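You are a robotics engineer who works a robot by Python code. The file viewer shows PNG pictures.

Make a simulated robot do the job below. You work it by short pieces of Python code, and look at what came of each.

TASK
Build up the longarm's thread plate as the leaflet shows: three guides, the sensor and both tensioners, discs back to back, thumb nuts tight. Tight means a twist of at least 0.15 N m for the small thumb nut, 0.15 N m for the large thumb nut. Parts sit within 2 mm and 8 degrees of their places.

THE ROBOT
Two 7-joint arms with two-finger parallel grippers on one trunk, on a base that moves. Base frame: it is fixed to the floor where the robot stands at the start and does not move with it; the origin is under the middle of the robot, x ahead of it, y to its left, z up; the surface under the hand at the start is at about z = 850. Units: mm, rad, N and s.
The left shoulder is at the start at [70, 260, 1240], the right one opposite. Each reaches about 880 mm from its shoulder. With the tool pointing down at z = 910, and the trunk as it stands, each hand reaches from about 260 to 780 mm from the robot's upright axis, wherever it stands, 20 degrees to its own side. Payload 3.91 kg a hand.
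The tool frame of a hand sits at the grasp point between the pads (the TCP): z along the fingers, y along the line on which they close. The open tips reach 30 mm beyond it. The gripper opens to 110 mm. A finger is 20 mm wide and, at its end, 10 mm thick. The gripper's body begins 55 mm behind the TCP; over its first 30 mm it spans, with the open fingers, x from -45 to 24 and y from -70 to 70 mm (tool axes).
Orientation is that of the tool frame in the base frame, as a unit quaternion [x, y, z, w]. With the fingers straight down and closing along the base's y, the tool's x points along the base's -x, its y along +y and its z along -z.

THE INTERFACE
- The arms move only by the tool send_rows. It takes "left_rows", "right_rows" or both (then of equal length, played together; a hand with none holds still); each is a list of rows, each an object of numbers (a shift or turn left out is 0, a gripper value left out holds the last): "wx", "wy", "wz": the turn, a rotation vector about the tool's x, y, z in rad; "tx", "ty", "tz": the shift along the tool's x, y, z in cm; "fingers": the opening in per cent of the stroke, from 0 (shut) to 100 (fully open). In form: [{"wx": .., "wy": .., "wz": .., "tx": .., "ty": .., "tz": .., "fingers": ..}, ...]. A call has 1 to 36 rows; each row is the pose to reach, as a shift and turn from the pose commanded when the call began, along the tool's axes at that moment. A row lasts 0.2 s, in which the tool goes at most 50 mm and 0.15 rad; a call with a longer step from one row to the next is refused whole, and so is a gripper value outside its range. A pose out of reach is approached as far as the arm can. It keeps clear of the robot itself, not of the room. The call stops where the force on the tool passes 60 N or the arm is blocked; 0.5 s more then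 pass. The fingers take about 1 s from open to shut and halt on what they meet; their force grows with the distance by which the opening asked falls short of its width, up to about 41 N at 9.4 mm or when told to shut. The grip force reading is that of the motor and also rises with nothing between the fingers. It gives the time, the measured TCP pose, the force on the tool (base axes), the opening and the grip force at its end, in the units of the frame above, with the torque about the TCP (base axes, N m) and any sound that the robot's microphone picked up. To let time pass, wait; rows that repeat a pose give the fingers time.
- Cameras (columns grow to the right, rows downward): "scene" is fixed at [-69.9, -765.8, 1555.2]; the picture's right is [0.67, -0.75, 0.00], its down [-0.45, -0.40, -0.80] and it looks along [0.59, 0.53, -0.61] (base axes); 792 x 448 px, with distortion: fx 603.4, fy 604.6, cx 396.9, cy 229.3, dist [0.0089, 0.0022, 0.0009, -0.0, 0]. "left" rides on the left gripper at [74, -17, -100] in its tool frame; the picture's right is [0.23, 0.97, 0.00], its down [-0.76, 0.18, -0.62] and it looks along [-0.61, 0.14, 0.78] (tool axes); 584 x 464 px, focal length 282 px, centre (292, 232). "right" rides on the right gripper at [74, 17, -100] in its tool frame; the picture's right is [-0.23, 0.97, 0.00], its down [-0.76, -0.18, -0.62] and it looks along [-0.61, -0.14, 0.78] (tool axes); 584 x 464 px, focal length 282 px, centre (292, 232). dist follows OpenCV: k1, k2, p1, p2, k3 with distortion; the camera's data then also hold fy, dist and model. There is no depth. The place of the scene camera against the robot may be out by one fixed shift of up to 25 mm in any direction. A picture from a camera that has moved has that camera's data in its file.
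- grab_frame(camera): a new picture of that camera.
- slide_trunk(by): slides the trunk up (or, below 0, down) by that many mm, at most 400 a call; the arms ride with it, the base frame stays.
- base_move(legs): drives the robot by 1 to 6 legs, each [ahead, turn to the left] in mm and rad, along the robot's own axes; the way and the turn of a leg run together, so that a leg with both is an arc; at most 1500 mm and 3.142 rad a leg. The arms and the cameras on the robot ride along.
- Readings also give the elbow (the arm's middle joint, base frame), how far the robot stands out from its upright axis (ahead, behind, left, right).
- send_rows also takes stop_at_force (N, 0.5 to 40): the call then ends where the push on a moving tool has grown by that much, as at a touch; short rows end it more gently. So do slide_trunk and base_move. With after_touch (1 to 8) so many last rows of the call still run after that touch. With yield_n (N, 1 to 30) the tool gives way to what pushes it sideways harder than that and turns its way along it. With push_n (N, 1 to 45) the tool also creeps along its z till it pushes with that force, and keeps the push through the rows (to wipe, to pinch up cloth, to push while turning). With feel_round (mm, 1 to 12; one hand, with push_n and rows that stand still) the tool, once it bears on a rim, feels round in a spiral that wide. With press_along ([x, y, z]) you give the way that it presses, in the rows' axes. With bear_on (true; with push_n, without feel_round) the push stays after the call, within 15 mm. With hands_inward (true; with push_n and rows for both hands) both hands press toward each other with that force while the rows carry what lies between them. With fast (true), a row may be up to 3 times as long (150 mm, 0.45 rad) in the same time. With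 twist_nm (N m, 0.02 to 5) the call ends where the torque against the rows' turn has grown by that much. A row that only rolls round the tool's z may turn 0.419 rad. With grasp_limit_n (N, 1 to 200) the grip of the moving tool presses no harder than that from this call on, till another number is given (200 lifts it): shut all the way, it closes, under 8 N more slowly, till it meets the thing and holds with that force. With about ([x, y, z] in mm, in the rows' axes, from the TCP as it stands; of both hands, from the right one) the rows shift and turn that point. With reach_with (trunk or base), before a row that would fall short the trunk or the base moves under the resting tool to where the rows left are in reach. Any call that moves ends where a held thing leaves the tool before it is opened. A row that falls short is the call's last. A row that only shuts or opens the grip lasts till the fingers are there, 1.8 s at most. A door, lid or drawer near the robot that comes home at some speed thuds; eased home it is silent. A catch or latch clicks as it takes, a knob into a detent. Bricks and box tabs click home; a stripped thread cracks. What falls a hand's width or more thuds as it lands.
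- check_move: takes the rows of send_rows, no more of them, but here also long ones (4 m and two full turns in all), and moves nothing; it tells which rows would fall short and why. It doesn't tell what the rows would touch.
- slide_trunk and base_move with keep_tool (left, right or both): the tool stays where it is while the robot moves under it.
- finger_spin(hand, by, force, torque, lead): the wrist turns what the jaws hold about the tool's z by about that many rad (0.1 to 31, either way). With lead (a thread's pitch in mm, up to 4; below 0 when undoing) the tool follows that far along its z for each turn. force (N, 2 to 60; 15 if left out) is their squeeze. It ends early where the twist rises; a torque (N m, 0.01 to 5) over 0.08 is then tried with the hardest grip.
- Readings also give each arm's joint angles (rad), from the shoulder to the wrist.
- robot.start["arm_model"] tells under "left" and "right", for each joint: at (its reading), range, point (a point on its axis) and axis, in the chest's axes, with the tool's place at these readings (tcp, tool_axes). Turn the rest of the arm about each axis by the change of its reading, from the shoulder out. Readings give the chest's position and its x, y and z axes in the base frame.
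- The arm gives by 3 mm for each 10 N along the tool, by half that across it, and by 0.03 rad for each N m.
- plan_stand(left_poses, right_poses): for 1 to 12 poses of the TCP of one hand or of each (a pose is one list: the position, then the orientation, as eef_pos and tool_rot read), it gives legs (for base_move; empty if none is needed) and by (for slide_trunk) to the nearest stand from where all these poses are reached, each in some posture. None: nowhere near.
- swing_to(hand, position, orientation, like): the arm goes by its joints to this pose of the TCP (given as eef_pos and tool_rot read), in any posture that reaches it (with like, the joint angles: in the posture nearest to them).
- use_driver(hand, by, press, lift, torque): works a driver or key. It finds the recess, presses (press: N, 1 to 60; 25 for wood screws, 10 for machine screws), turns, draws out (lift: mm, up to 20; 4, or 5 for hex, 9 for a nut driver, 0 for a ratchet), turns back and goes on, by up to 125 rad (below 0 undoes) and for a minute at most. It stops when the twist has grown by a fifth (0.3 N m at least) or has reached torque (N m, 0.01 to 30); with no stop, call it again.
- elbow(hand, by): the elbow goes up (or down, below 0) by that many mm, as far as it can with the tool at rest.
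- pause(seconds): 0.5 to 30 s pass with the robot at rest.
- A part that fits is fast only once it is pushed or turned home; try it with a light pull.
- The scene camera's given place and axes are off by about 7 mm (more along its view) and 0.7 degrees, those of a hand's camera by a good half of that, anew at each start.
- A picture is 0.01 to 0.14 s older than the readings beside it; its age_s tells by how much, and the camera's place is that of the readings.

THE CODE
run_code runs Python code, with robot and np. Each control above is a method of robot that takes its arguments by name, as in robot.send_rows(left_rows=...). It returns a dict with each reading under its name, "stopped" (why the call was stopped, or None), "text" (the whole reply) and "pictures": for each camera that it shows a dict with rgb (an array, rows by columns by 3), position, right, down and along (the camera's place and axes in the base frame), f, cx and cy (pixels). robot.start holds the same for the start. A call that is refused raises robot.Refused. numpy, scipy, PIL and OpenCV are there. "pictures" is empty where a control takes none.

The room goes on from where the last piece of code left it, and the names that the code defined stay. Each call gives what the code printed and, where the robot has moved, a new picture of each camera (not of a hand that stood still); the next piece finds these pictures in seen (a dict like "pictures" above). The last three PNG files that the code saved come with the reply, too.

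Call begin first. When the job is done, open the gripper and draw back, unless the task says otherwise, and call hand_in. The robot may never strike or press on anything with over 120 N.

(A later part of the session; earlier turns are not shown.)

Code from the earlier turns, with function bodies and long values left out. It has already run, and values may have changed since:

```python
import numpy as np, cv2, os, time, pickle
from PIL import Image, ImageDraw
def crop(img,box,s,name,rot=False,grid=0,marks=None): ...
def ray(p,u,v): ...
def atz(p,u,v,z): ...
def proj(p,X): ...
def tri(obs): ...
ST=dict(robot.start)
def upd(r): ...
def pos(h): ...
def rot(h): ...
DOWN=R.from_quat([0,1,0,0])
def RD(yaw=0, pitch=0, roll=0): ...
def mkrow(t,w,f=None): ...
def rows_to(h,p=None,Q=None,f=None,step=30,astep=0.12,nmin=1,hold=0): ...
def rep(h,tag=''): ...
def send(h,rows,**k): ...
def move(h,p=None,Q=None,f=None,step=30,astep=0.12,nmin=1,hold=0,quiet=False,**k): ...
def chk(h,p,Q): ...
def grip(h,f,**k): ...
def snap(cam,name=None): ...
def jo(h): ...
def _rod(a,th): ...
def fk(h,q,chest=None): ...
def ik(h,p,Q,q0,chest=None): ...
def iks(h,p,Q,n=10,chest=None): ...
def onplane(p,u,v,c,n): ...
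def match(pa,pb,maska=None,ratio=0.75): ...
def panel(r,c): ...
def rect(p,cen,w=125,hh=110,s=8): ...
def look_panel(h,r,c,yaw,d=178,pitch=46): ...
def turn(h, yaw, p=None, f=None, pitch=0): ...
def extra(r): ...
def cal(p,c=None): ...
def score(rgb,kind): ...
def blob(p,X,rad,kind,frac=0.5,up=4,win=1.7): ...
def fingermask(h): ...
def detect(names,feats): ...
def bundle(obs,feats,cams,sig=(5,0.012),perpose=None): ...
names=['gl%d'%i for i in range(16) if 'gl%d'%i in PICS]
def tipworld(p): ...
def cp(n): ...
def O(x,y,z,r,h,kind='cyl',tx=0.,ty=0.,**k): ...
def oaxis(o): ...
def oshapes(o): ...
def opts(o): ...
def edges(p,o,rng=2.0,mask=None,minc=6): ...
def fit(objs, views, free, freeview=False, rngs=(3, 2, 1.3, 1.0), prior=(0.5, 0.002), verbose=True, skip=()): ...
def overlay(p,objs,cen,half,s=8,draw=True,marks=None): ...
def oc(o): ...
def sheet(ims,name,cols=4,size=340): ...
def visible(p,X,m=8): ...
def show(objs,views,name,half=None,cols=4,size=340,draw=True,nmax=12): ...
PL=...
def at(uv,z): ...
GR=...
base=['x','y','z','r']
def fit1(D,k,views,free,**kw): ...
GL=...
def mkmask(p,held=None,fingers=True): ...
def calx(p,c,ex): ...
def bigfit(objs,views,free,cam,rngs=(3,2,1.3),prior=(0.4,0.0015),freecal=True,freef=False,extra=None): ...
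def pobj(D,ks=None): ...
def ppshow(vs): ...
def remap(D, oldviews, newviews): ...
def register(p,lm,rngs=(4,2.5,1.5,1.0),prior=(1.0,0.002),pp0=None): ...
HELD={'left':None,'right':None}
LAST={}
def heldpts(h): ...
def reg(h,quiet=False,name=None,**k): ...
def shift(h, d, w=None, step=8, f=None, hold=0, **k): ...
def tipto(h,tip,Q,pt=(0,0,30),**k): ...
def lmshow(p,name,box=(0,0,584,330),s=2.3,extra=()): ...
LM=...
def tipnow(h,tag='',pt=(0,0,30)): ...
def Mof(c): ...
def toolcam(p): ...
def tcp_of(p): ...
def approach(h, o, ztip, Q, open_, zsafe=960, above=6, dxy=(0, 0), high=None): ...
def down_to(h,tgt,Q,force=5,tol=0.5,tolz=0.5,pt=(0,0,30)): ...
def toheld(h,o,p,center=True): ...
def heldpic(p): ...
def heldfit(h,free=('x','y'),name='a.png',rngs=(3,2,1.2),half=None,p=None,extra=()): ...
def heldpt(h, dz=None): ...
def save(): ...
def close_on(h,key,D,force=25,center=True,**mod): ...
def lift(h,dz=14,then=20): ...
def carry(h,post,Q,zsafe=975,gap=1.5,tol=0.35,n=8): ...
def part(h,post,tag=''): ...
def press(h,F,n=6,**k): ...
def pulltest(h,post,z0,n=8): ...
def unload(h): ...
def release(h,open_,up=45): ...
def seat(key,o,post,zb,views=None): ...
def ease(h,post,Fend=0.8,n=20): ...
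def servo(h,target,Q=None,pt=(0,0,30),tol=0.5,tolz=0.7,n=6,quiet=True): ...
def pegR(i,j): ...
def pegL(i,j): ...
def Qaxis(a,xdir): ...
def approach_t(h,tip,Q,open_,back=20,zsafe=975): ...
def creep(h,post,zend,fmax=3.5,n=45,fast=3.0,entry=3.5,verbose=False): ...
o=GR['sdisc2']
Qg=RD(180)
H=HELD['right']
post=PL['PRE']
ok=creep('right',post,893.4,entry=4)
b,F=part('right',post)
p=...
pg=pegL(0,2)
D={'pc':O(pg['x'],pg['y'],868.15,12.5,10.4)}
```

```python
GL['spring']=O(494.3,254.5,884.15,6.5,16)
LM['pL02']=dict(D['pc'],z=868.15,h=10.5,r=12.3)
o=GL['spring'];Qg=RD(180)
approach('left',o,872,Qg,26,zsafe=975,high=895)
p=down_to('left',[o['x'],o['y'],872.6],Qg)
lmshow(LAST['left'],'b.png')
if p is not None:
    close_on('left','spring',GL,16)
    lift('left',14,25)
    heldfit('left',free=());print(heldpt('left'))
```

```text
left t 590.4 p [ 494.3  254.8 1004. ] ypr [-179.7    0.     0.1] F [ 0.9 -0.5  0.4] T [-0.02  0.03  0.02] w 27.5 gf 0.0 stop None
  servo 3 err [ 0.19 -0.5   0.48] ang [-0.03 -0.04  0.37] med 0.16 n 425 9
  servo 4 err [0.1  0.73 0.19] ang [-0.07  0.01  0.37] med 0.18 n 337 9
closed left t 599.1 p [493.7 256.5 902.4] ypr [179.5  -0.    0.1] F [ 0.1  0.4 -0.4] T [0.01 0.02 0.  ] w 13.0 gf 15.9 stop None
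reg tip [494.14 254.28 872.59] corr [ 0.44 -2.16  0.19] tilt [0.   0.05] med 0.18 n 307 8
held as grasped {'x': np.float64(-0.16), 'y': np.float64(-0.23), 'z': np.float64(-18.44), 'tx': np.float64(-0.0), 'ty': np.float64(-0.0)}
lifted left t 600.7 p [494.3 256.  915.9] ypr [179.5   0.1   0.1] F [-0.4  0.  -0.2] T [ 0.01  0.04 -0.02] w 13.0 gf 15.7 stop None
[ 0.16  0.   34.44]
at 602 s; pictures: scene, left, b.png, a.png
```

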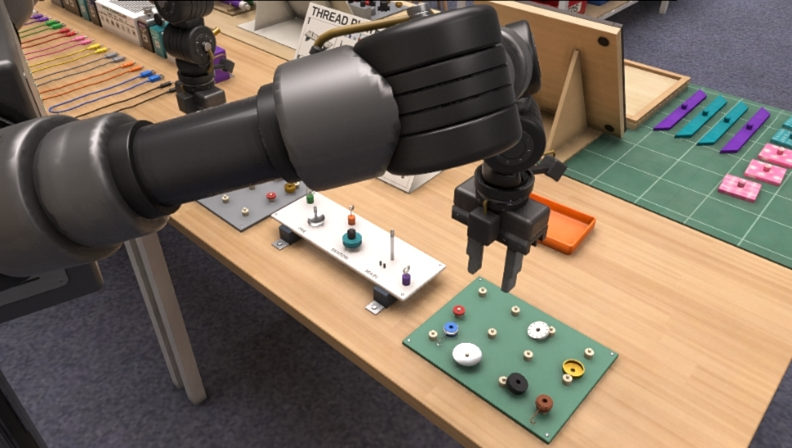

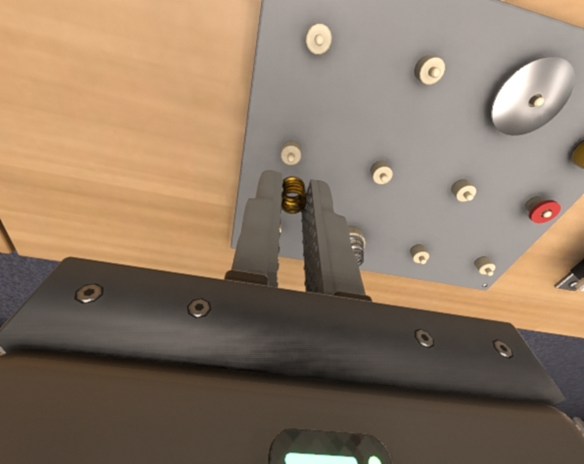

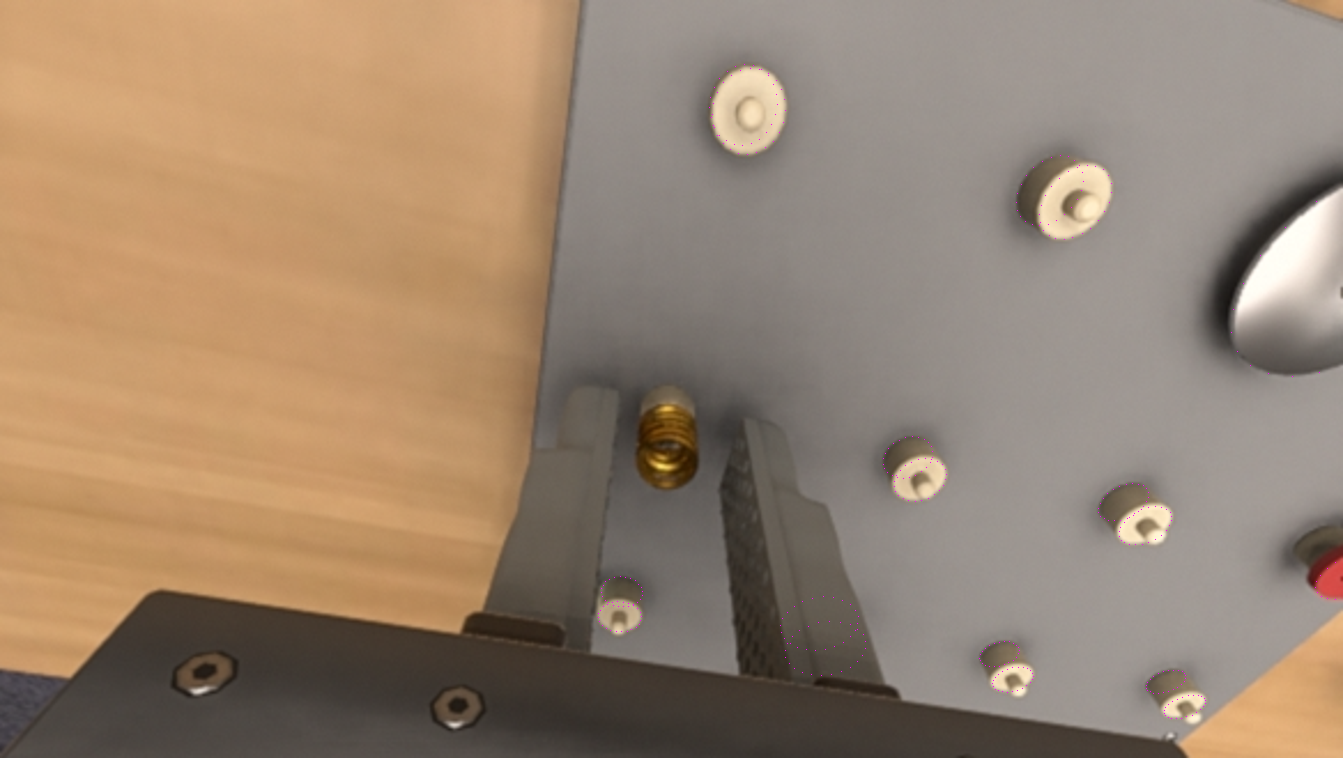

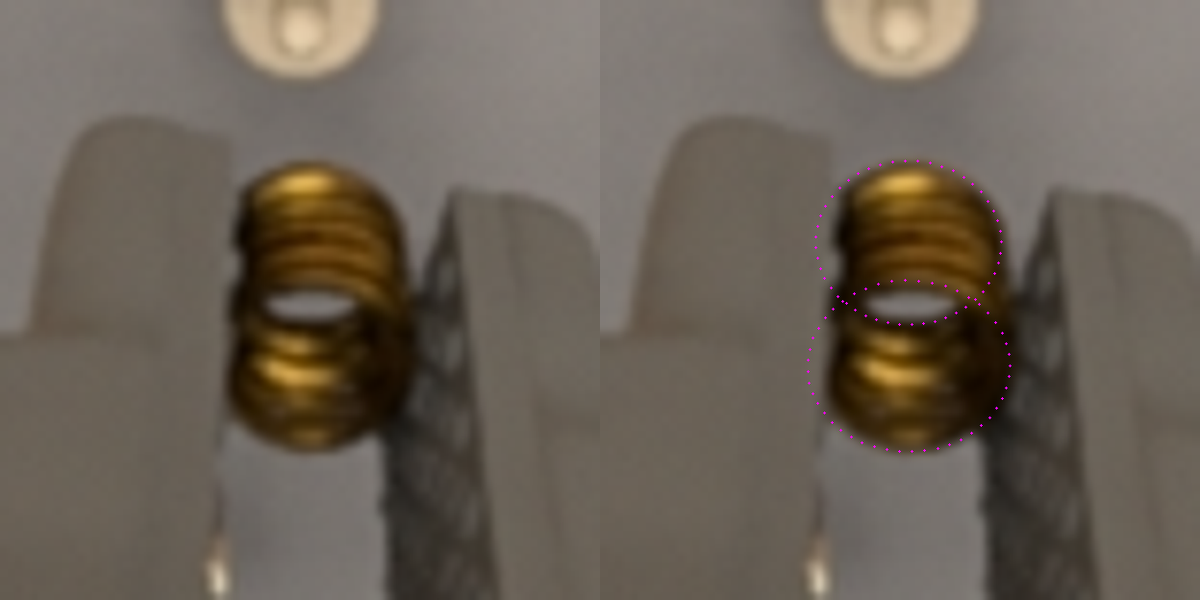

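```python
HELD['left'].update(y=0.22,tx=0.,ty=0.);LM['pL13']=pegL(1,3)
post=PL['PRE']
carry('left',post,RD(178),gap=1.5,tol=0.5)
ok=creep('left',post,894.6,entry=3);print(ok)
heldfit('left',free=(),name='b.png')
b,F=part('left',post)
if b[2]<896:
    release('left',26,45)
    LM.pop('PRE')
    p=reg('left');lmshow(p,'a.png',box=(150,50,450,250),s=4)
```

```text
left t 606.3 p [ 479.7  -87.4 1002.8] ypr [177.8  -0.    0. ] F [-0.7  1.3  0.2] T [ 0.   -0.02  0.  ] w 13.0 gf 16.2 stop None
  servo 2 err [ 0.42  0.47 -0.12] ang [-0.27  0.03 -0.2 ] med 0.23 n 623 17
  servo 8 err [-0.16 -0.12  0.4 ] ang [-0.27 -0.02 -0.21] med 0.25 n 585 17
0 off [ 0.3  -0.08] bottom z 921.74 (below top 0.20) F [-0.6 -0.2  0.1] w 13.0 med 0.24 17
1 off [-0.06  0.23] bottom z 921.48 (below top 0.46) F [-0.3 -0.5 -0.3] w 13.0 med 0.25 17
2 off [-0.02  0.24] bottom z 919.08 (below top 2.85) F [-0.1 -1.2 -0.1] w 13.0 med 0.26 16
3 off [0.24 0.03] bottom z 918.97 (below top 2.97) F [ 0.5 -1.  -1.7] w 13.0 med 0.27 16
4 off [-0.39 -0.74] bottom z 918.58 (below top 3.35) F [ 0.1  1.  -0.6] w 13.0 med 0.27 16
5 off [-0.35  0.05] bottom z 915.18 (below top 6.76) F [ 0.1 -0.2 -0.6] w 13.0 med 0.26 14
6 off [-0.39  1.12] bottom z 912.27 (below top 9.66) F [-1.  -0.5 -0.4] w 13.0 med 0.27 14
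7 off [-0.04  0.72] bottom z 908.44 (below top 13.49) F [-0.2 -0.2  0.1] w 13.0 med 0.26 13
8 off [ 0.76 -0.36] bottom z 905.93 (below top 16.00) F [-0.1  1.  -0.6] w 13.0 med 0.26 13
9 off [ 0.66 -0.56] bottom z 902.42 (below top 19.51) F [-0.4 -0.3  1. ] w 13.0 med 0.29 13
10 off [ 0.65 -0.53] bottom z 900.87 (below top 21.06) F [ 0.8  0.1 -0.2] w 13.0 med 0.29 12
11 off [-0.3  -0.77] bottom z 896.65 (below top 25.28) F [ 0.2  0.3 -0.3] w 13.0 med 0.28 12
12 off [-0.2   0.33] bottom z 895.48 (below top 26.46) F [-0.3 -0.7  1.1] w 13.0 med 0.28 12
13 off [-0.11  0.35] bottom z 895.53 (below top 26.41) F [-0.3 -0.1  0.2] w 13.0 med 0.27 12
14 off [0.2  0.26] bottom z 894.35 (below top 27.59) F [-1.   0.2  0.2] w 13.0 med 0.29 12
True
 off [0.2  0.27] bottom z 894.34 (below top 27.60) F [-1.   0.2  0.2] w 13.0 med 0.30 12
reg tip [479.59 -85.82 943.91] corr [-0.37 -1.13  0.21] tilt [0.03 0.27] med 0.24 n 647 16
at 626 s; pictures: scene, left, b.png, a.png
```

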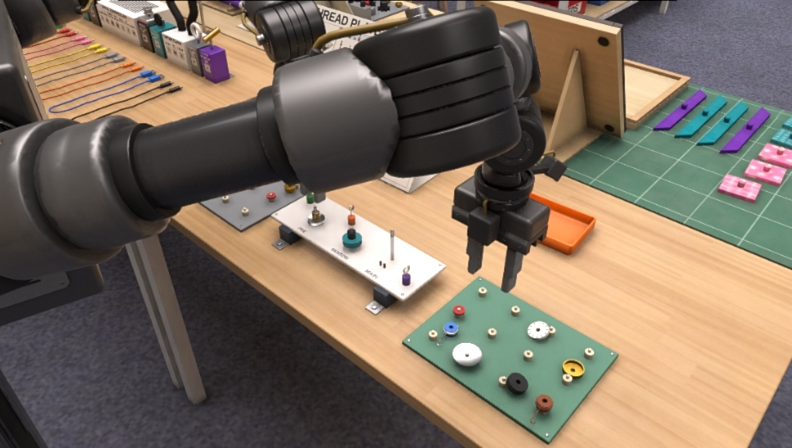

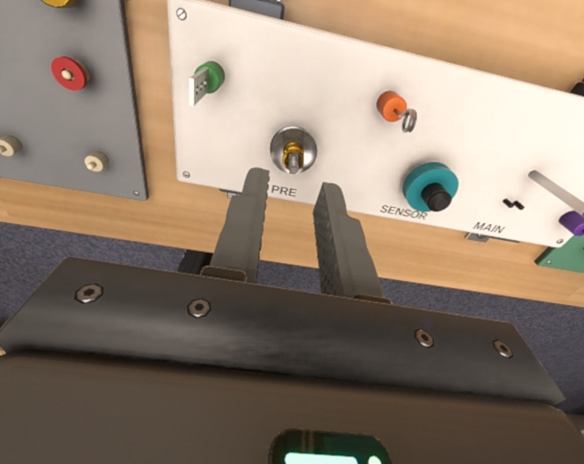

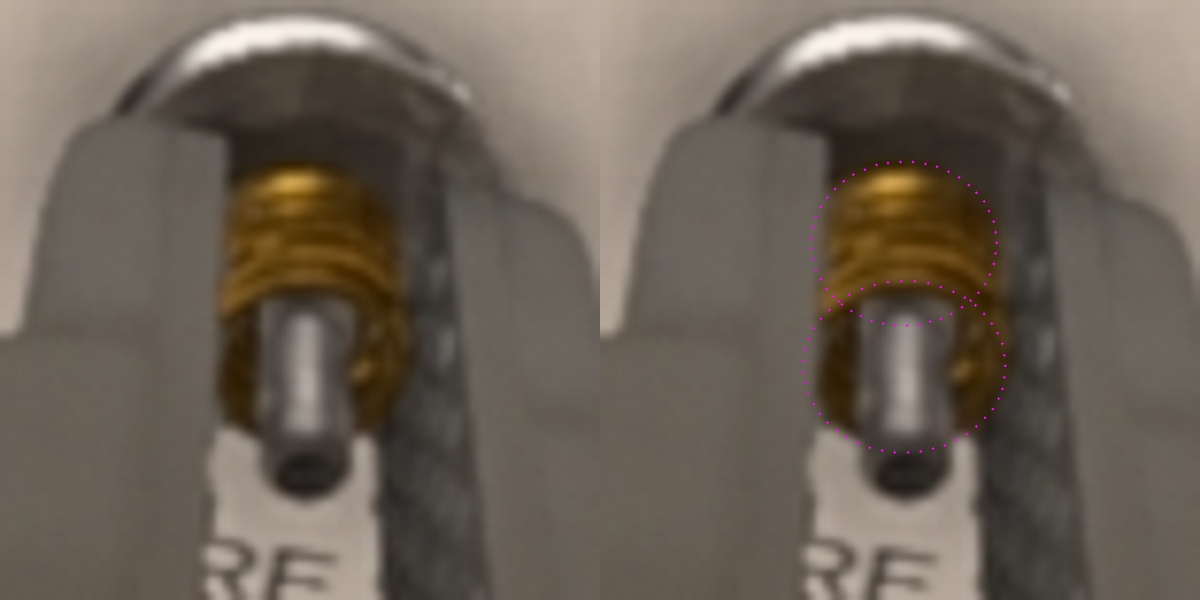

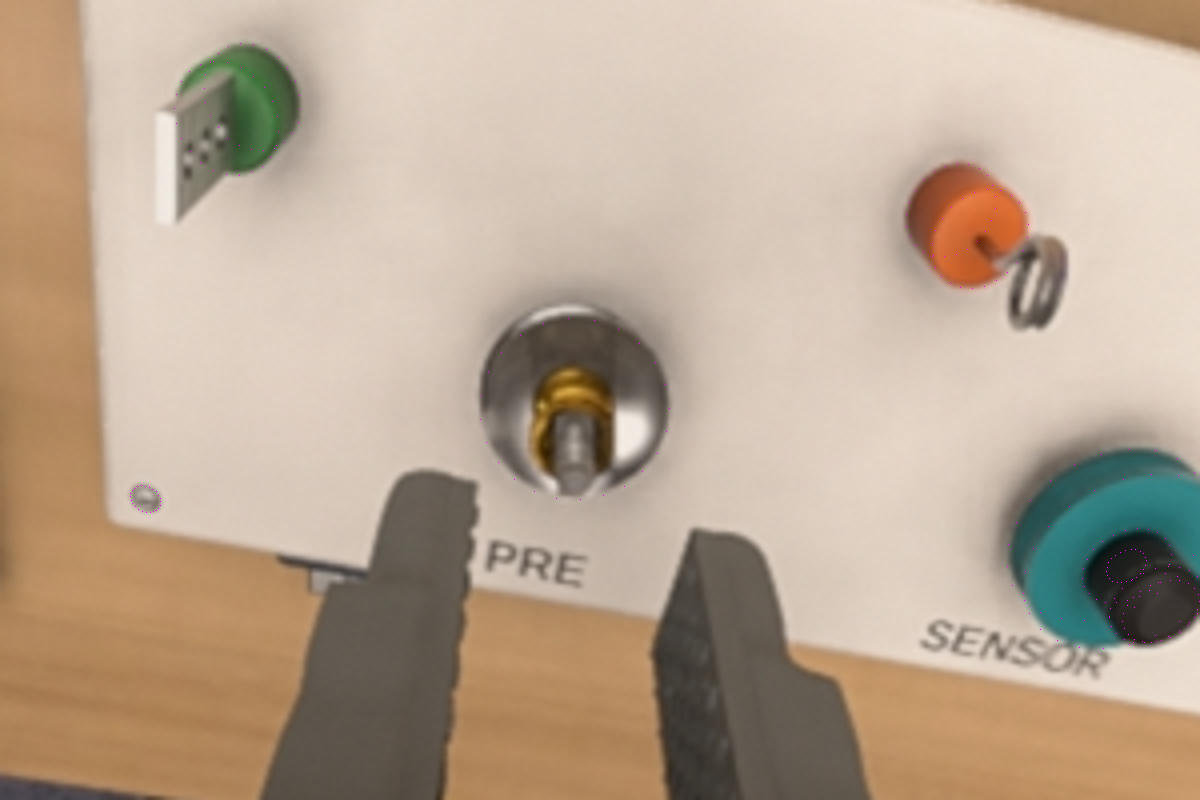

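```python
o=GL['snut'];Qg=RD(180)
approach('left',o,862,Qg,34,zsafe=975,high=885)
p=down_to('left',[o['x'],o['y'],862.8],Qg,tol=0.4)
p=servo('left',[o['x'],o['y'],862.8],Qg,tol=0.35,tolz=0.8,n=8)
lmshow(LAST['left'],'b.png')
close_on('left','snut',GL,25)
lift('left',16,25)
heldfit('left',free=('x','y'),rngs=(1.5,1));print(heldpt('left'))
```

```text
left t 628.6 p [ 540.3   59.  1006.9] ypr [179.8   0.   -0.1] F [-0.3 -0.2 -0.2] T [-0.04  0.04  0.04] w 34.1 gf 0.1 stop None
  servo 3 err [-0.41 -0.24 -0.44] ang [-0.17  0.03 -0.23] med 0.21 n 494 12
  servo 2 err [ 0.05 -0.06 -0.32] ang [-0.13 -0.02 -0.27] med 0.23 n 397 9
  servo 0 err [ 0.05 -0.06 -0.32] ang [-0.13 -0.03 -0.27] med 0.23 n 395 9
closed left t 635.8 p [539.   62.4 892.6] ypr [-179.7    0.1   -0.1] F [-0.2  0.2  0.7] T [ 0.01 -0.03 -0.03] w 21.8 gf 21.6 stop None
reg tip [539.8   60.2  862.96] corr [ 0.86 -2.26  0.36] tilt [-0.05  0.14] med 0.20 n 322 8
held as grasped {'x': np.float64(0.45), 'y': np.float64(-0.08), 'z': np.float64(-21.65), 'tx': np.float64(0.0), 'ty': np.float64(-0.0)}
lifted left t 637.6 p [537.1  62.6 908.9] ypr [-179.7    0.1   -0.1] F [-1.  -0.6 -0.7] T [ 0.    0.01 -0.02] w 21.8 gf 21.9 stop None
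held    x=0.78 y=0.27 | n 58 med|r| 0.33
[-0.78  0.27 21.65]
at 639 s; pictures: scene, left, b.png, a.png
```

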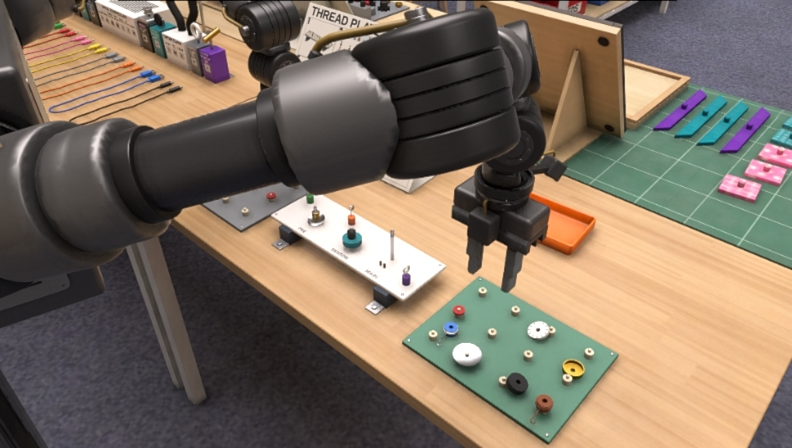

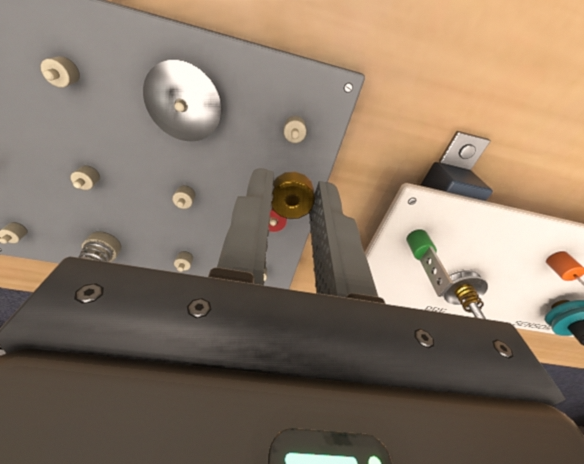

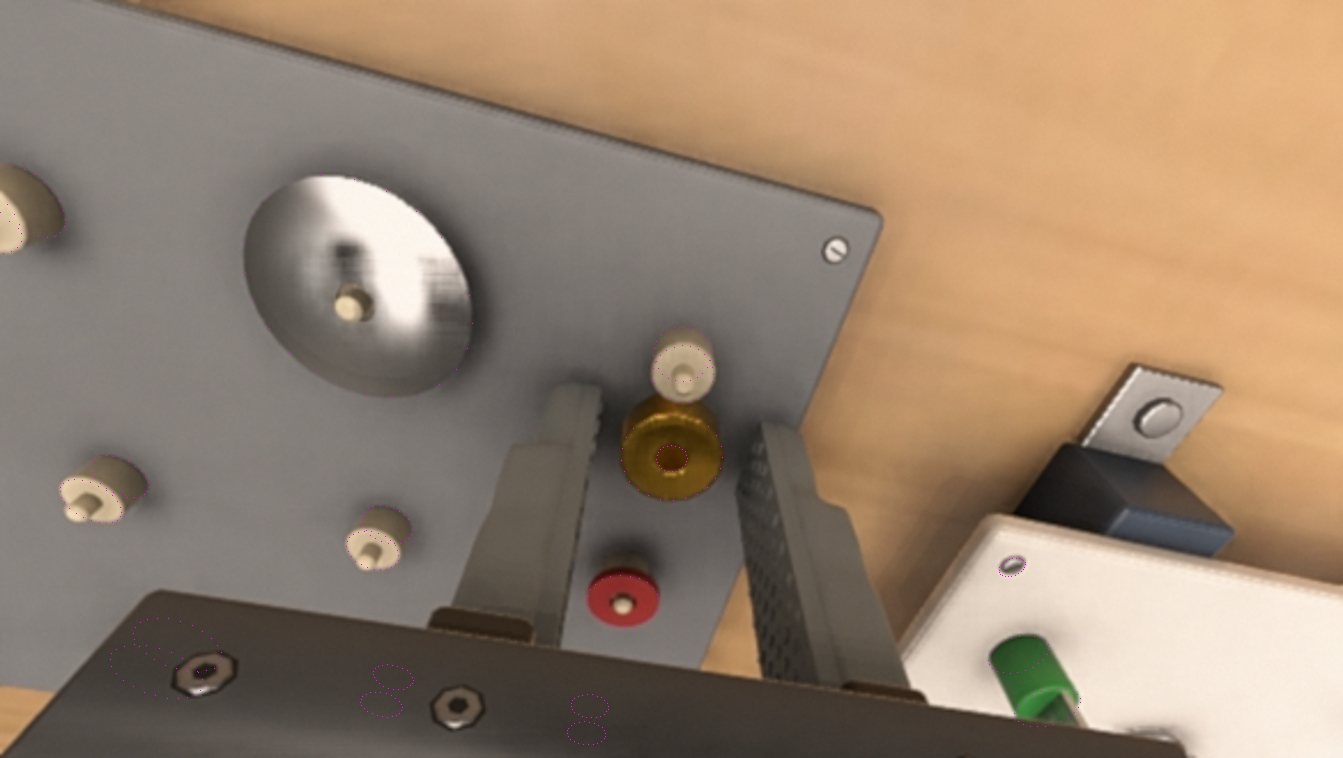

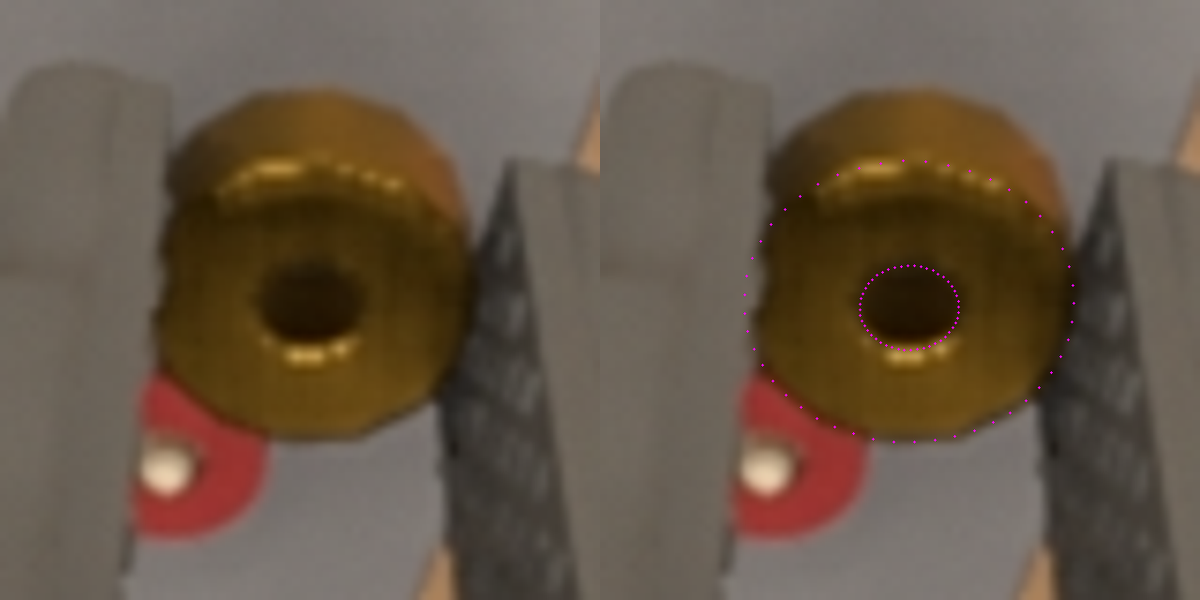

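```python
HELD['left'].update(x=0.55,y=0.25,tx=0.,ty=0.,kind='cyl',h=13.4)
post=PL['PRE']
shift('left',[0,0,75],step=15)
turn('left',-100,[490,-30,1005]);print(jo('left'))
carry('left',post,RD(-35),gap=1.5,tol=0.35);print(jo('left'))
lmshow(LAST['left'],'b.png')
ok=creep('left',post,912,entry=12,fmax=2.5);print(ok)
heldfit('left',free=())
```

```text
left t 643.1 p [ 489.7  -28.9 1007.4] ypr [-100.1   -0.1    0.1] F [0.  0.4 0. ] T [-0.01 -0.03 -0.03] w 21.8 gf 21.8 stop None
[ 1.85  0.28 -1.94  1.92 -1.21  0.16  1.74]
 left t 645.3 p [ 481.6  -85.8 1003.8] ypr [-35.   -0.2  -0.2] F [ 0.1 -0.1 -1. ] T [0.01 0.01 0.  ] w 21.8 gf 21.3 stop None
  servo 2 err [ 0.07 -0.28 -0.22] ang [0.02 0.5  0.14] med 0.25 n 475 12
  servo 1 err [-0.26  0.04  0.51] ang [0.02 0.51 0.16] med 0.22 n 462 12
[ 1.74  0.12 -1.94  1.75 -1.2   0.09  2.87]
0 off [-0.09  0.33] bottom z 921.28 (below top 0.65) F [ 1.4  0.6 -0.4] w 21.8 med 0.21 11
1 off [0.12 0.26] bottom z 920.99 (below top 0.94) F [-1.2 -0.5  0.6] w 21.8 med 0.23 11
2 off [-0.23  0.42] bottom z 919.76 (below top 2.18) F [ 0.5 -0.1 -0.1] w 21.8 med 0.24 11
3 off [-0.18  0.42] bottom z 918.24 (below top 3.69) F [ 0.3  0.4 -0.1] w 21.8 med 0.23 10
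4 off [0.09 0.28] bottom z 917.79 (below top 4.15) F [-0.5 -0.8 -0.4] w 21.8 med 0.23 10
5 off [ 0.42 -0.09] bottom z 916.17 (below top 5.76) F [-0.2  0.6  0.1] w 21.8 med 0.24 10
6 off [0.42 0.65] bottom z 915.17 (below top 6.76) F [-0.7 -0.7  1. ] w 21.8 med 0.25 10
7 off [0.53 0.27] bottom z 914.16 (below top 7.77) F [-0.6 -0.2 -0.8] w 21.7 med 0.25 10
8 off [0.02 0.22] bottom z 913.41 (below top 8.53) F [ 1.6 -0.4  1.3] w 21.6 med 0.25 10
9 off [0.01 0.21] bottom z 913.40 (below top 8.54) F [1.2 1.  3.7] w 21.6 med 0.25 10
False
at 654 s; pictures: scene, left, b.png, a.png
```

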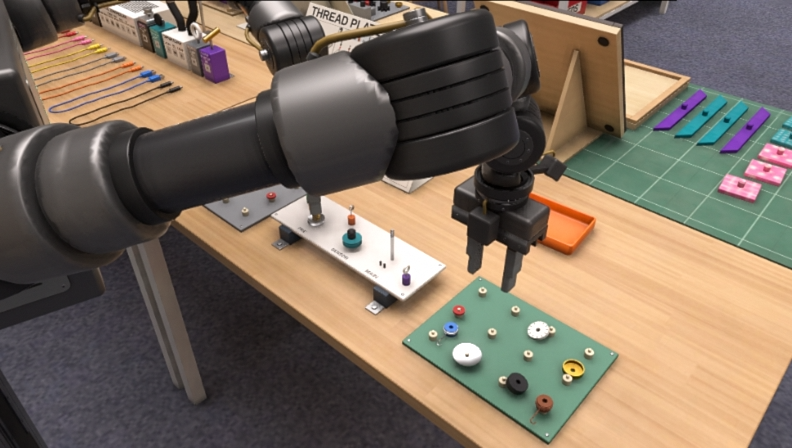

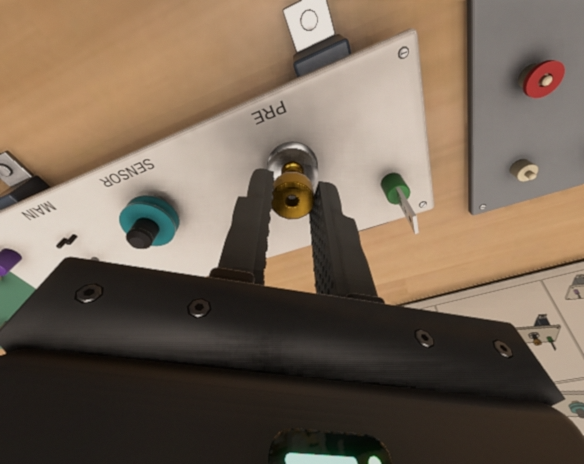

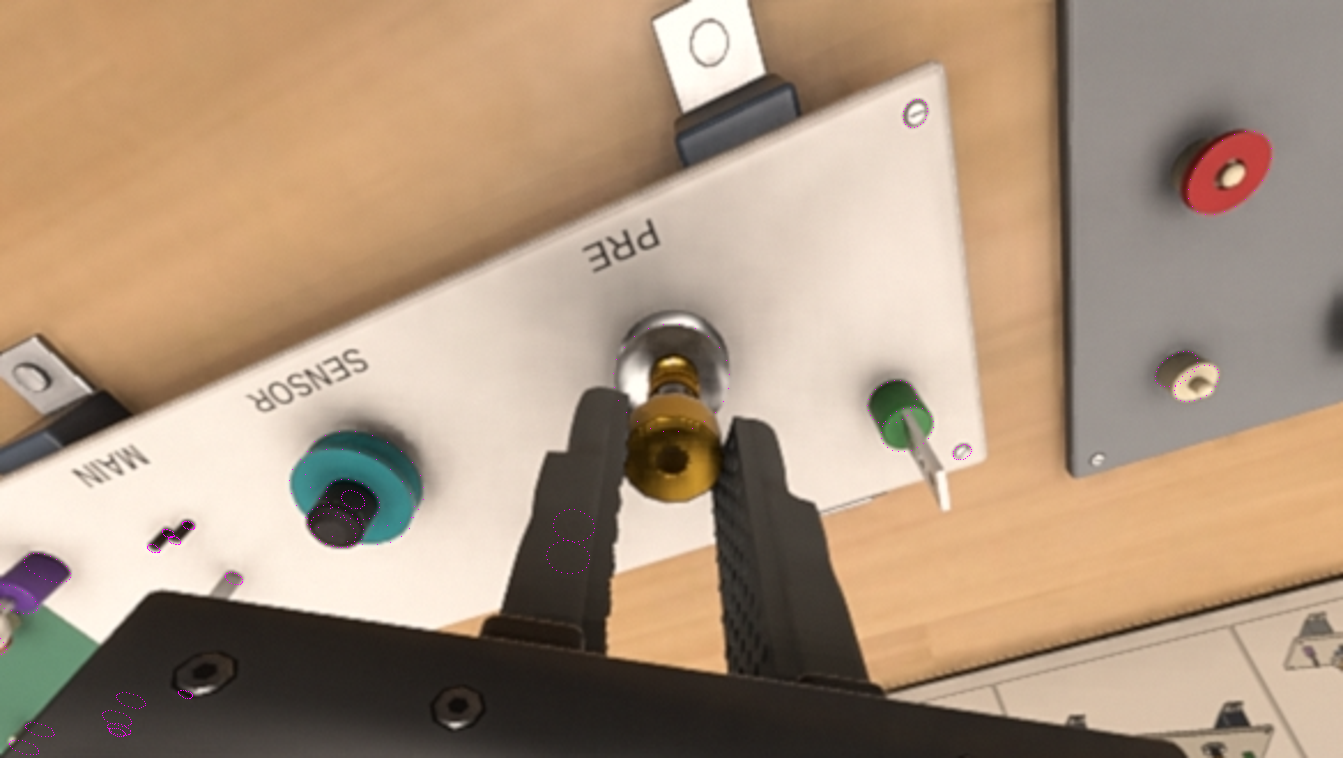

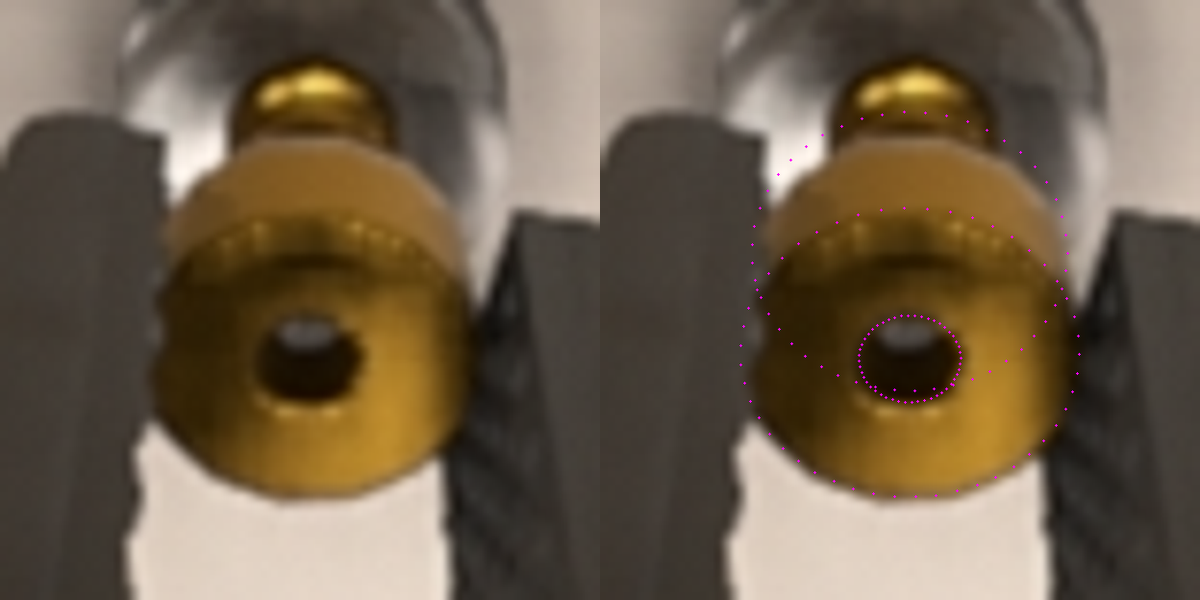

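```python
def screw(h,post,ang,push=3,twist=0.1,step=0.2,hold=2):
    n=int(np.ceil(abs(ang)/step));rows=[mkrow([0,0,0],[0,0,ang*i/n]) for i in list(range(1,n+1))+[n]*hold]
    pt=heldpt(h);k=dict(about=[float(pt[0]),float(pt[1]),0.0])
    if push: k['push_n']=push
    if twist: k['twist_nm']=twist
    q0=jo(h)[6];y0=rot(h);r=send(h,rows,**k);extra(r)
    b,F=part(h,post,'turned %.2f'%((y0.inv()*rot(h)).as_rotvec()[2]));print('     T',ST[h+'_wrist_torque'],'q7',jo(h)[6]);return r,b
for i in range(4):
    r,b=screw('left',post,1.35)
    if r['stopped'] or abs(ST['left_wrist_torque'][2])>0.1: break
```

```text
turned 1.35 off [-0.07  0.03] bottom z 913.64 (below top 8.30) F [0.8 0.2 3.9] w 21.6 med 0.19 4
     T [0.03, -0.02, 0.03] q7 1.543
turned 1.35 off [ 0.1  -0.12] bottom z 912.98 (below top 8.95) F [-0.2  0.7  3.9] w 21.5 med 0.25 13
     T [0.05, -0.02, 0.03] q7 0.237
turned 1.35 off [0.26 0.18] bottom z 912.79 (below top 9.15) F [ 0.2 -0.4  2. ] w 21.5 med 0.31 3
     T [0.0, 0.01, 0.01] q7 -1.056
turned 1.35 off [-0.3   0.22] bottom z 912.58 (below top 9.36) F [-0.4 -0.5  0.1] w 21.3 med 0.22 12
     T [-0.02, -0.03, 0.01] q7 -2.339
at 662 s; pictures: scene, left
```

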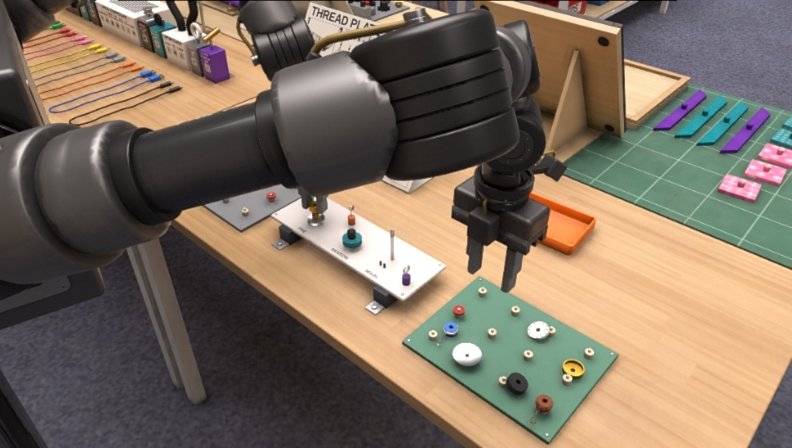

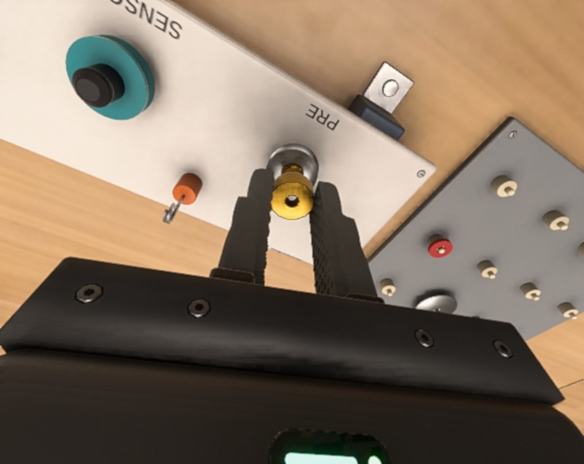

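```python
r=upd(robot.finger_spin(hand='left',by=12.0,force=20,torque=0.22,lead=1.0));print(r['text'])
p=reg('left');part('left',post)
heldfit('left',free=())
```

```text
t: 704.9
left_eef_pos: [481.0, -85.0, 945.4]
left_tool_rot: [-0.409, 0.913, -0.007, -0.001]
left_wrist_force: [0.8, 1.0, 0.2]
left_mean force: [0.05, -0.02, 0.08]
left_wrist_torque: [0.01, 0.04, 0.0]
left_grip_width: 34.5
left_finger_force: 0.0
left_joint angles: [1.66, 0.141, -1.892, 1.726, -1.239, 0.035, -1.995]
left_elbow: [513.6, 141.3, 1285.6]
right_eef_pos: [449.5, -478.5, 1040.4]
right_tool_rot: [1.0, -0.001, 0.0, 0.003]
right_wrist_force: [0.6, -0.5, -0.1]
right_mean force: [0.12, 0.02, -0.01]
right_wrist_torque: [0.0, -0.02, 0.03]
right_grip_width: 43.1
right_finger_force: 0.1
right_joint angles: [1.972, 0.597, -2.166, 1.583, -1.211, 0.321, -0.92]
right_elbow: [227.7, -542.9, 1375.9]
trunk travel left (down, up): [-766.0, 174.0]
robot x, y, heading: [-0.6, -0.4, -0.297]
stands out: [671.0, 284.0, 346.0, 535.0]
chest position: [1.1, -1.4, 1260.9]
chest axes: [[0.9558, -0.2939, -0.0002], [0.2939, 0.9558, 0.0002], [0.0001, -0.0002, 1.0]]
fingers rolled: 12.008
strokes: 5
reg tip [480.83 -87.08 915.24] corr [-0.29 -1.67 -0.17] tilt [-0.03 -0.85] med 0.27 n 206 5
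 off [ 0.22 -0.1 ] bottom z 910.20 (below top 11.74) F [0.8 1.  0.2] w 34.5 med 0.27 5
at 705 s; pictures: scene, left, a.png
```

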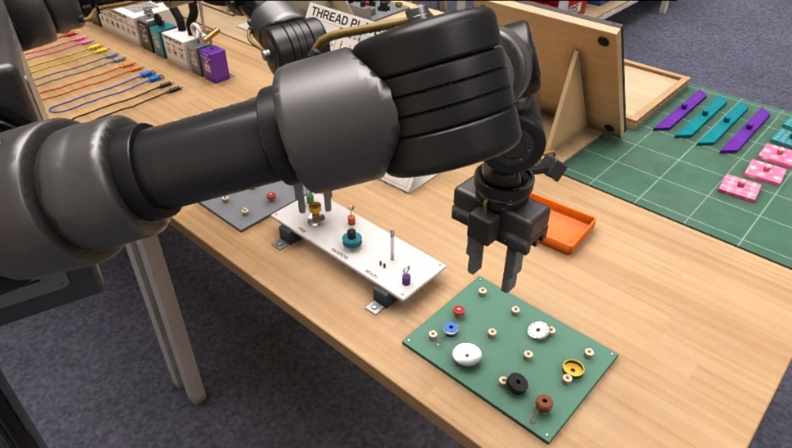

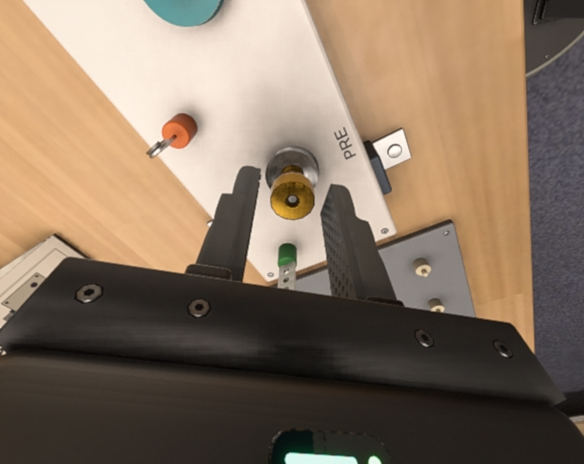

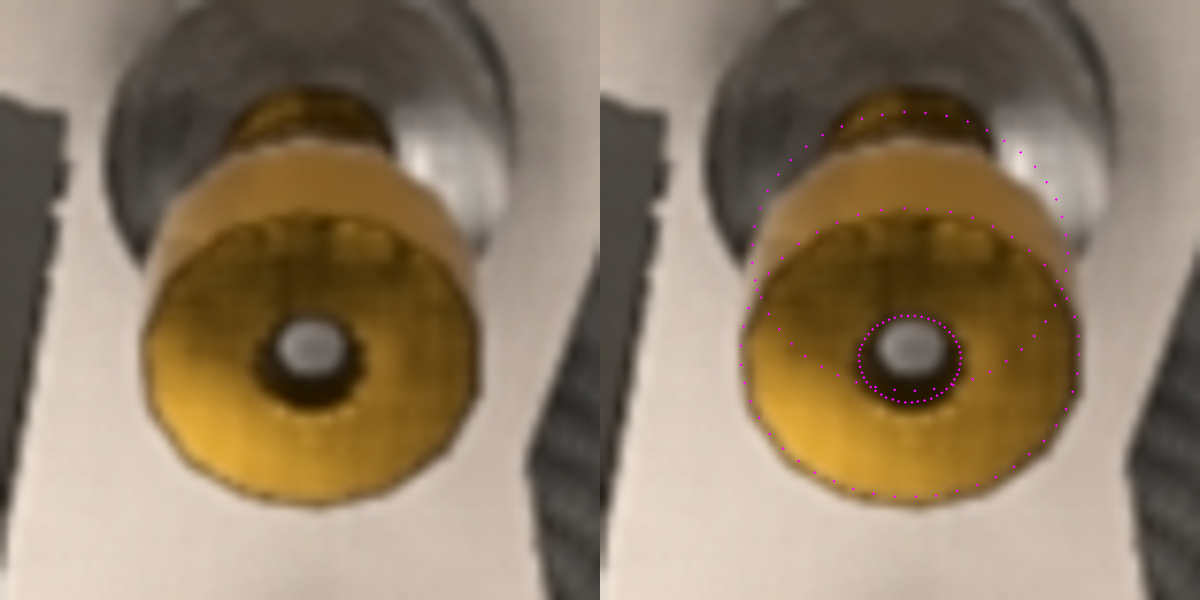

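```python
p=LAST['left'];yaw=(p['Q']*DOWN.inv()).as_euler('ZYX',degrees=True)[0]
w=(RD(yaw)*p['Q'].inv()).as_rotvec();shift('left',-np.cross(w,p['Q'].apply([0,0,26])),w)
servo('left',[post['x'],post['y'],915.3],RD(yaw),tol=0.4,tolz=0.8)
r=upd(robot.finger_spin(hand='left',by=9.0,force=20,torque=0.22,lead=1.0));extra(r);rep('left')
p=reg('left');part('left',post)
heldfit('left',free=())
```

```text
servo 1 err [ 0.28 -0.15  0.24] ang [0.14 0.   0.  ] med 0.30 n 208 6
  >> fingers rolled: 7.662 | strokes: 5 | stopped: the twist at the wrist rose to the torque asked for
 left t 749.8 p [481.9 -86.4 942.5] ypr [149.   -0.1  -0.1] F [ 0.3  1.2 -1. ] T [ 0.01 -0.03  0.03] w 33.3 gf 0.1 stop the twist at the wrist rose to the torque asked for
reg tip [481.14 -86.64 912.27] corr [-0.84 -0.28 -0.23] tilt [0.08 0.28] med 0.26 n 501 10
 off [-0.24 -0.07] bottom z 907.23 (below top 14.71) F [ 0.3  1.2 -1. ] w 33.3 med 0.27 10
at 750 s; pictures: scene, left, a.png
```

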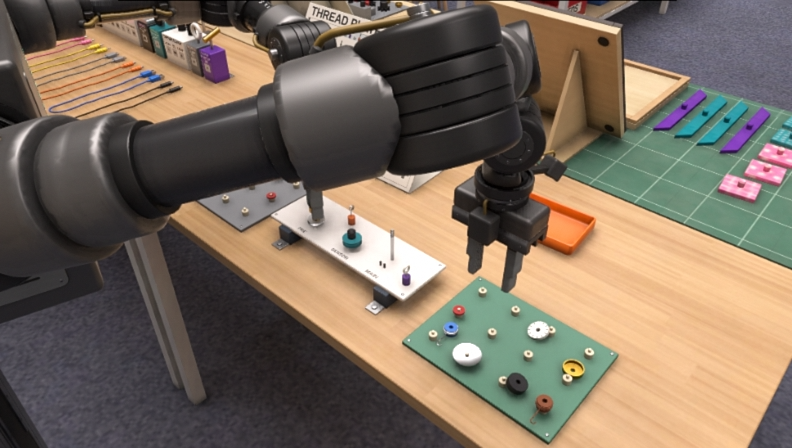

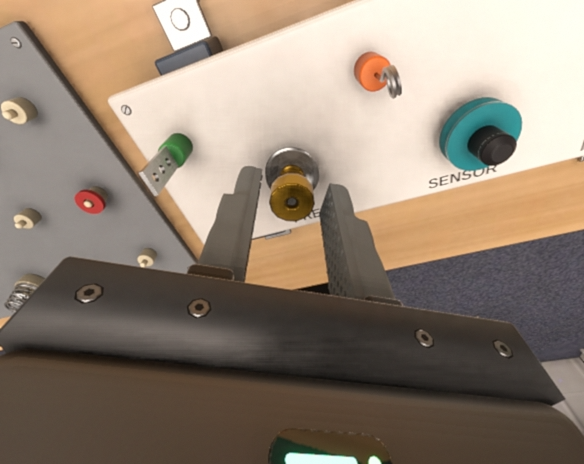

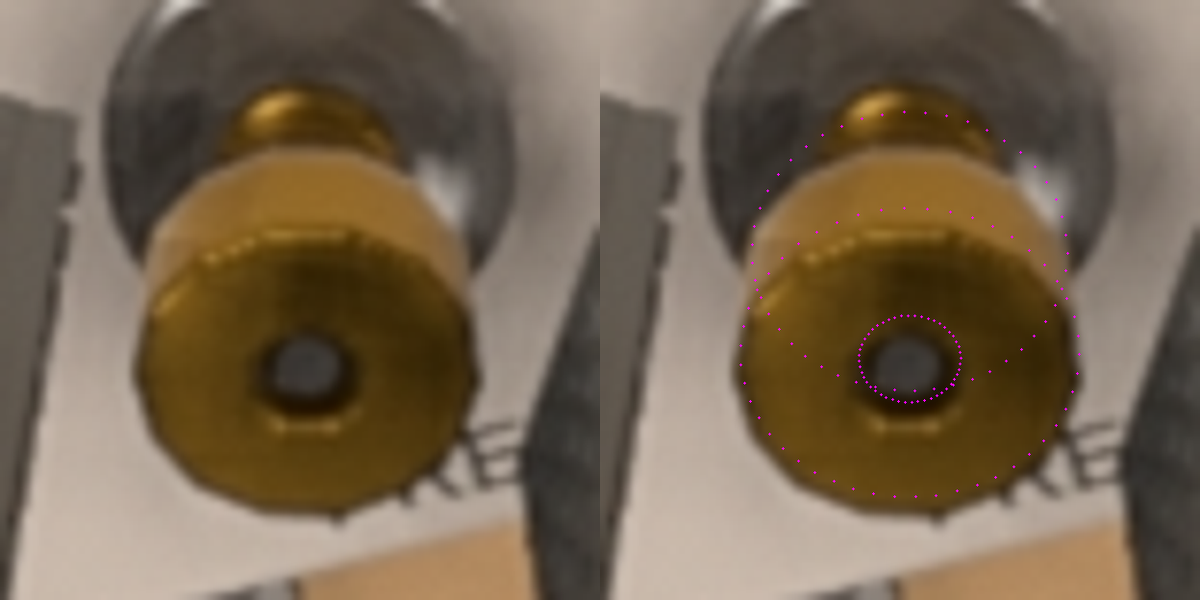

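```python
def meanT(h,n=8):
    T=[];F=[]
    for i in range(n):
        r=robot.grab_frame(camera=h)
        if h+'_wrist_torque' not in r: r=upd(robot.pause(seconds=0.5))
        T.append(r[h+'_wrist_torque']);F.append(r[h+'_wrist_force'])
    return np.mean(T,0),np.mean(F,0),np.std(T,0)
def yawof(p): return np.radians((p['Q']*DOWN.inv()).as_euler('ZYX',degrees=True)[0])
print('open',meanT('left'))
r=send('left',[mkrow([0,0,0],[0,0,0],0)]*2,grasp_limit_n=200);rep('left');extra(r)
y0=yawof(reg('left',quiet=True));print('closed',meanT('left'))
for i in range(14):
    r=send('left',[mkrow([0,0,0],[0,0,0.004])]*2);extra(r)
    T,F,sd=meanT('left',5);print(i,'turn %.4f'%(y0-yawof(reg('left',quiet=True))),'Tz %.3f'%T[2],'F',F)
    if T[2]>0.19: break
```

```text
open (array([-0.,  0., -0.]), array([-0.05, -0.14, -0.23]), array([0.02, 0.02, 0.02]))
 left t 754.9 p [482.2 -86.5 942.4] ypr [149.   -0.1  -0.1] F [ 0.4 -0.6  0.4] T [-0.03 -0.01  0.04] w 20.2 gf 41.7 stop None
closed (array([-0.02,  0.03,  0.05]), array([0.56, 0.28, 0.29]), array([0.05, 0.05, 0.03]))
0 turn -0.0016 Tz 0.068 F [-1.4   0.38 -3.7 ]
1 turn 0.0048 Tz 0.092 F [-1.92  0.56 -3.2 ]
2 turn 0.0049 Tz 0.082 F [-1.86  0.24 -2.98]
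3 turn 0.0117 Tz 0.066 F [ 2.26 -3.24 -0.02]
4 turn 0.0175 Tz 0.072 F [ 3.66 -2.8  -1.74]
5 turn 0.0171 Tz 0.078 F [ 4.26 -2.2  -2.14]
6 turn 0.0172 Tz 0.082 F [ 3.46 -2.36 -1.7 ]
7 turn 0.0271 Tz 0.078 F [ 3.8  -2.78 -2.06]
8 turn 0.0271 Tz 0.046 F [ 4.32 -2.42 -1.84]
9 turn 0.0343 Tz 0.068 F [ 3.32 -2.2  -2.22]
10 turn 0.0406 Tz 0.070 F [ 2.88 -3.02 -0.54]
11 turn 0.0405 Tz 0.068 F [ 2.6  -3.02 -0.  ]
12 turn 0.0469 Tz 0.096 F [ 2.48 -2.96 -2.16]
13 turn 0.0533 Tz 0.070 F [ 2.14 -2.8  -0.24]
at 803 s; pictures: scene, left
```

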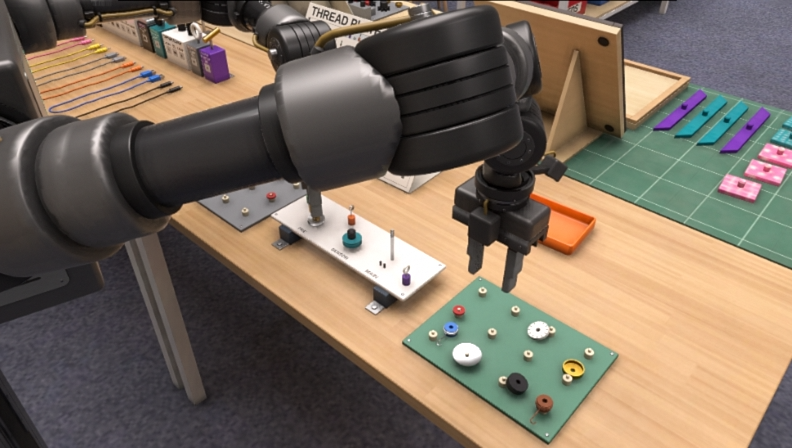

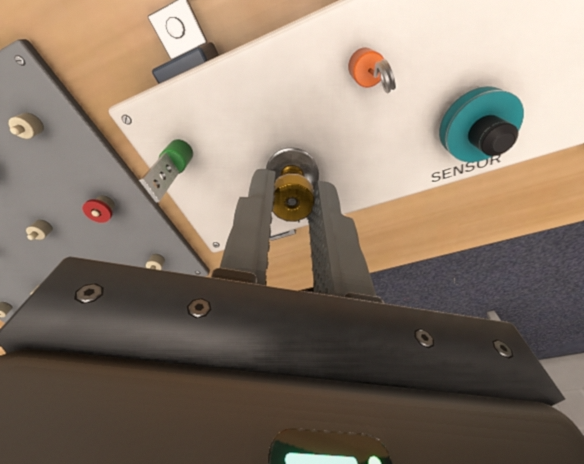

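```python
def topview(p,cen,half=16,s=16):
    c=cp(p);g=(np.arange(2*half*s)-half*s)/s;gy,gx=np.meshgrid(g,g)
    X=np.stack([cen[0]-gx,cen[1]-gy,np.full_like(gx,cen[2])],-1);uv=proj(c,X).astype(np.float32)
    im=Image.fromarray(cv2.remap(p['rgb'],uv[...,0],uv[...,1],cv2.INTER_CUBIC));d=ImageDraw.Draw(im)
    for a in range(0,360,10):
        ca,sa=np.cos(np.radians(a)),np.sin(np.radians(a));r0=(half-(2.5 if a%30==0 else 1.2))*s
        d.line([(half*s+ca*r0,half*s+sa*r0),(half*s+ca*half*s,half*s+sa*half*s)],fill=(0,255,255))
    return im
cen=[post['x'],post['y'],922.7]
p0=reg('left',quiet=True);y0=yawof(p0)
r=send('left',[mkrow([0,0,0],[0,0,0.025*i]) for i in range(1,17)],twist_nm=0.14);extra(r);rep('left')
p1=reg('left',quiet=True);print('turn',y0-yawof(p1))
sheet([topview(p0,cen),topview(p1,cen)],'a.png',2,600)
```

```text
>> stopped in row 3 (left hand): the torque grew by the amount asked; the commanded pose is now the measured one
 left t 803.9 p [481.9 -86.2 942.6] ypr [145.2  -0.4  -0.1] F [ 0.9 -2.9  0.5] T [-0.01 -0.07 -0.03] w 20.1 gf 40.9 stop stopped in row 3 (left hand): the torque grew by the amount asked; the commanded pose is now the measured one
turn 0.016080712548320886
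at 804 s; pictures: scene, a.png
```

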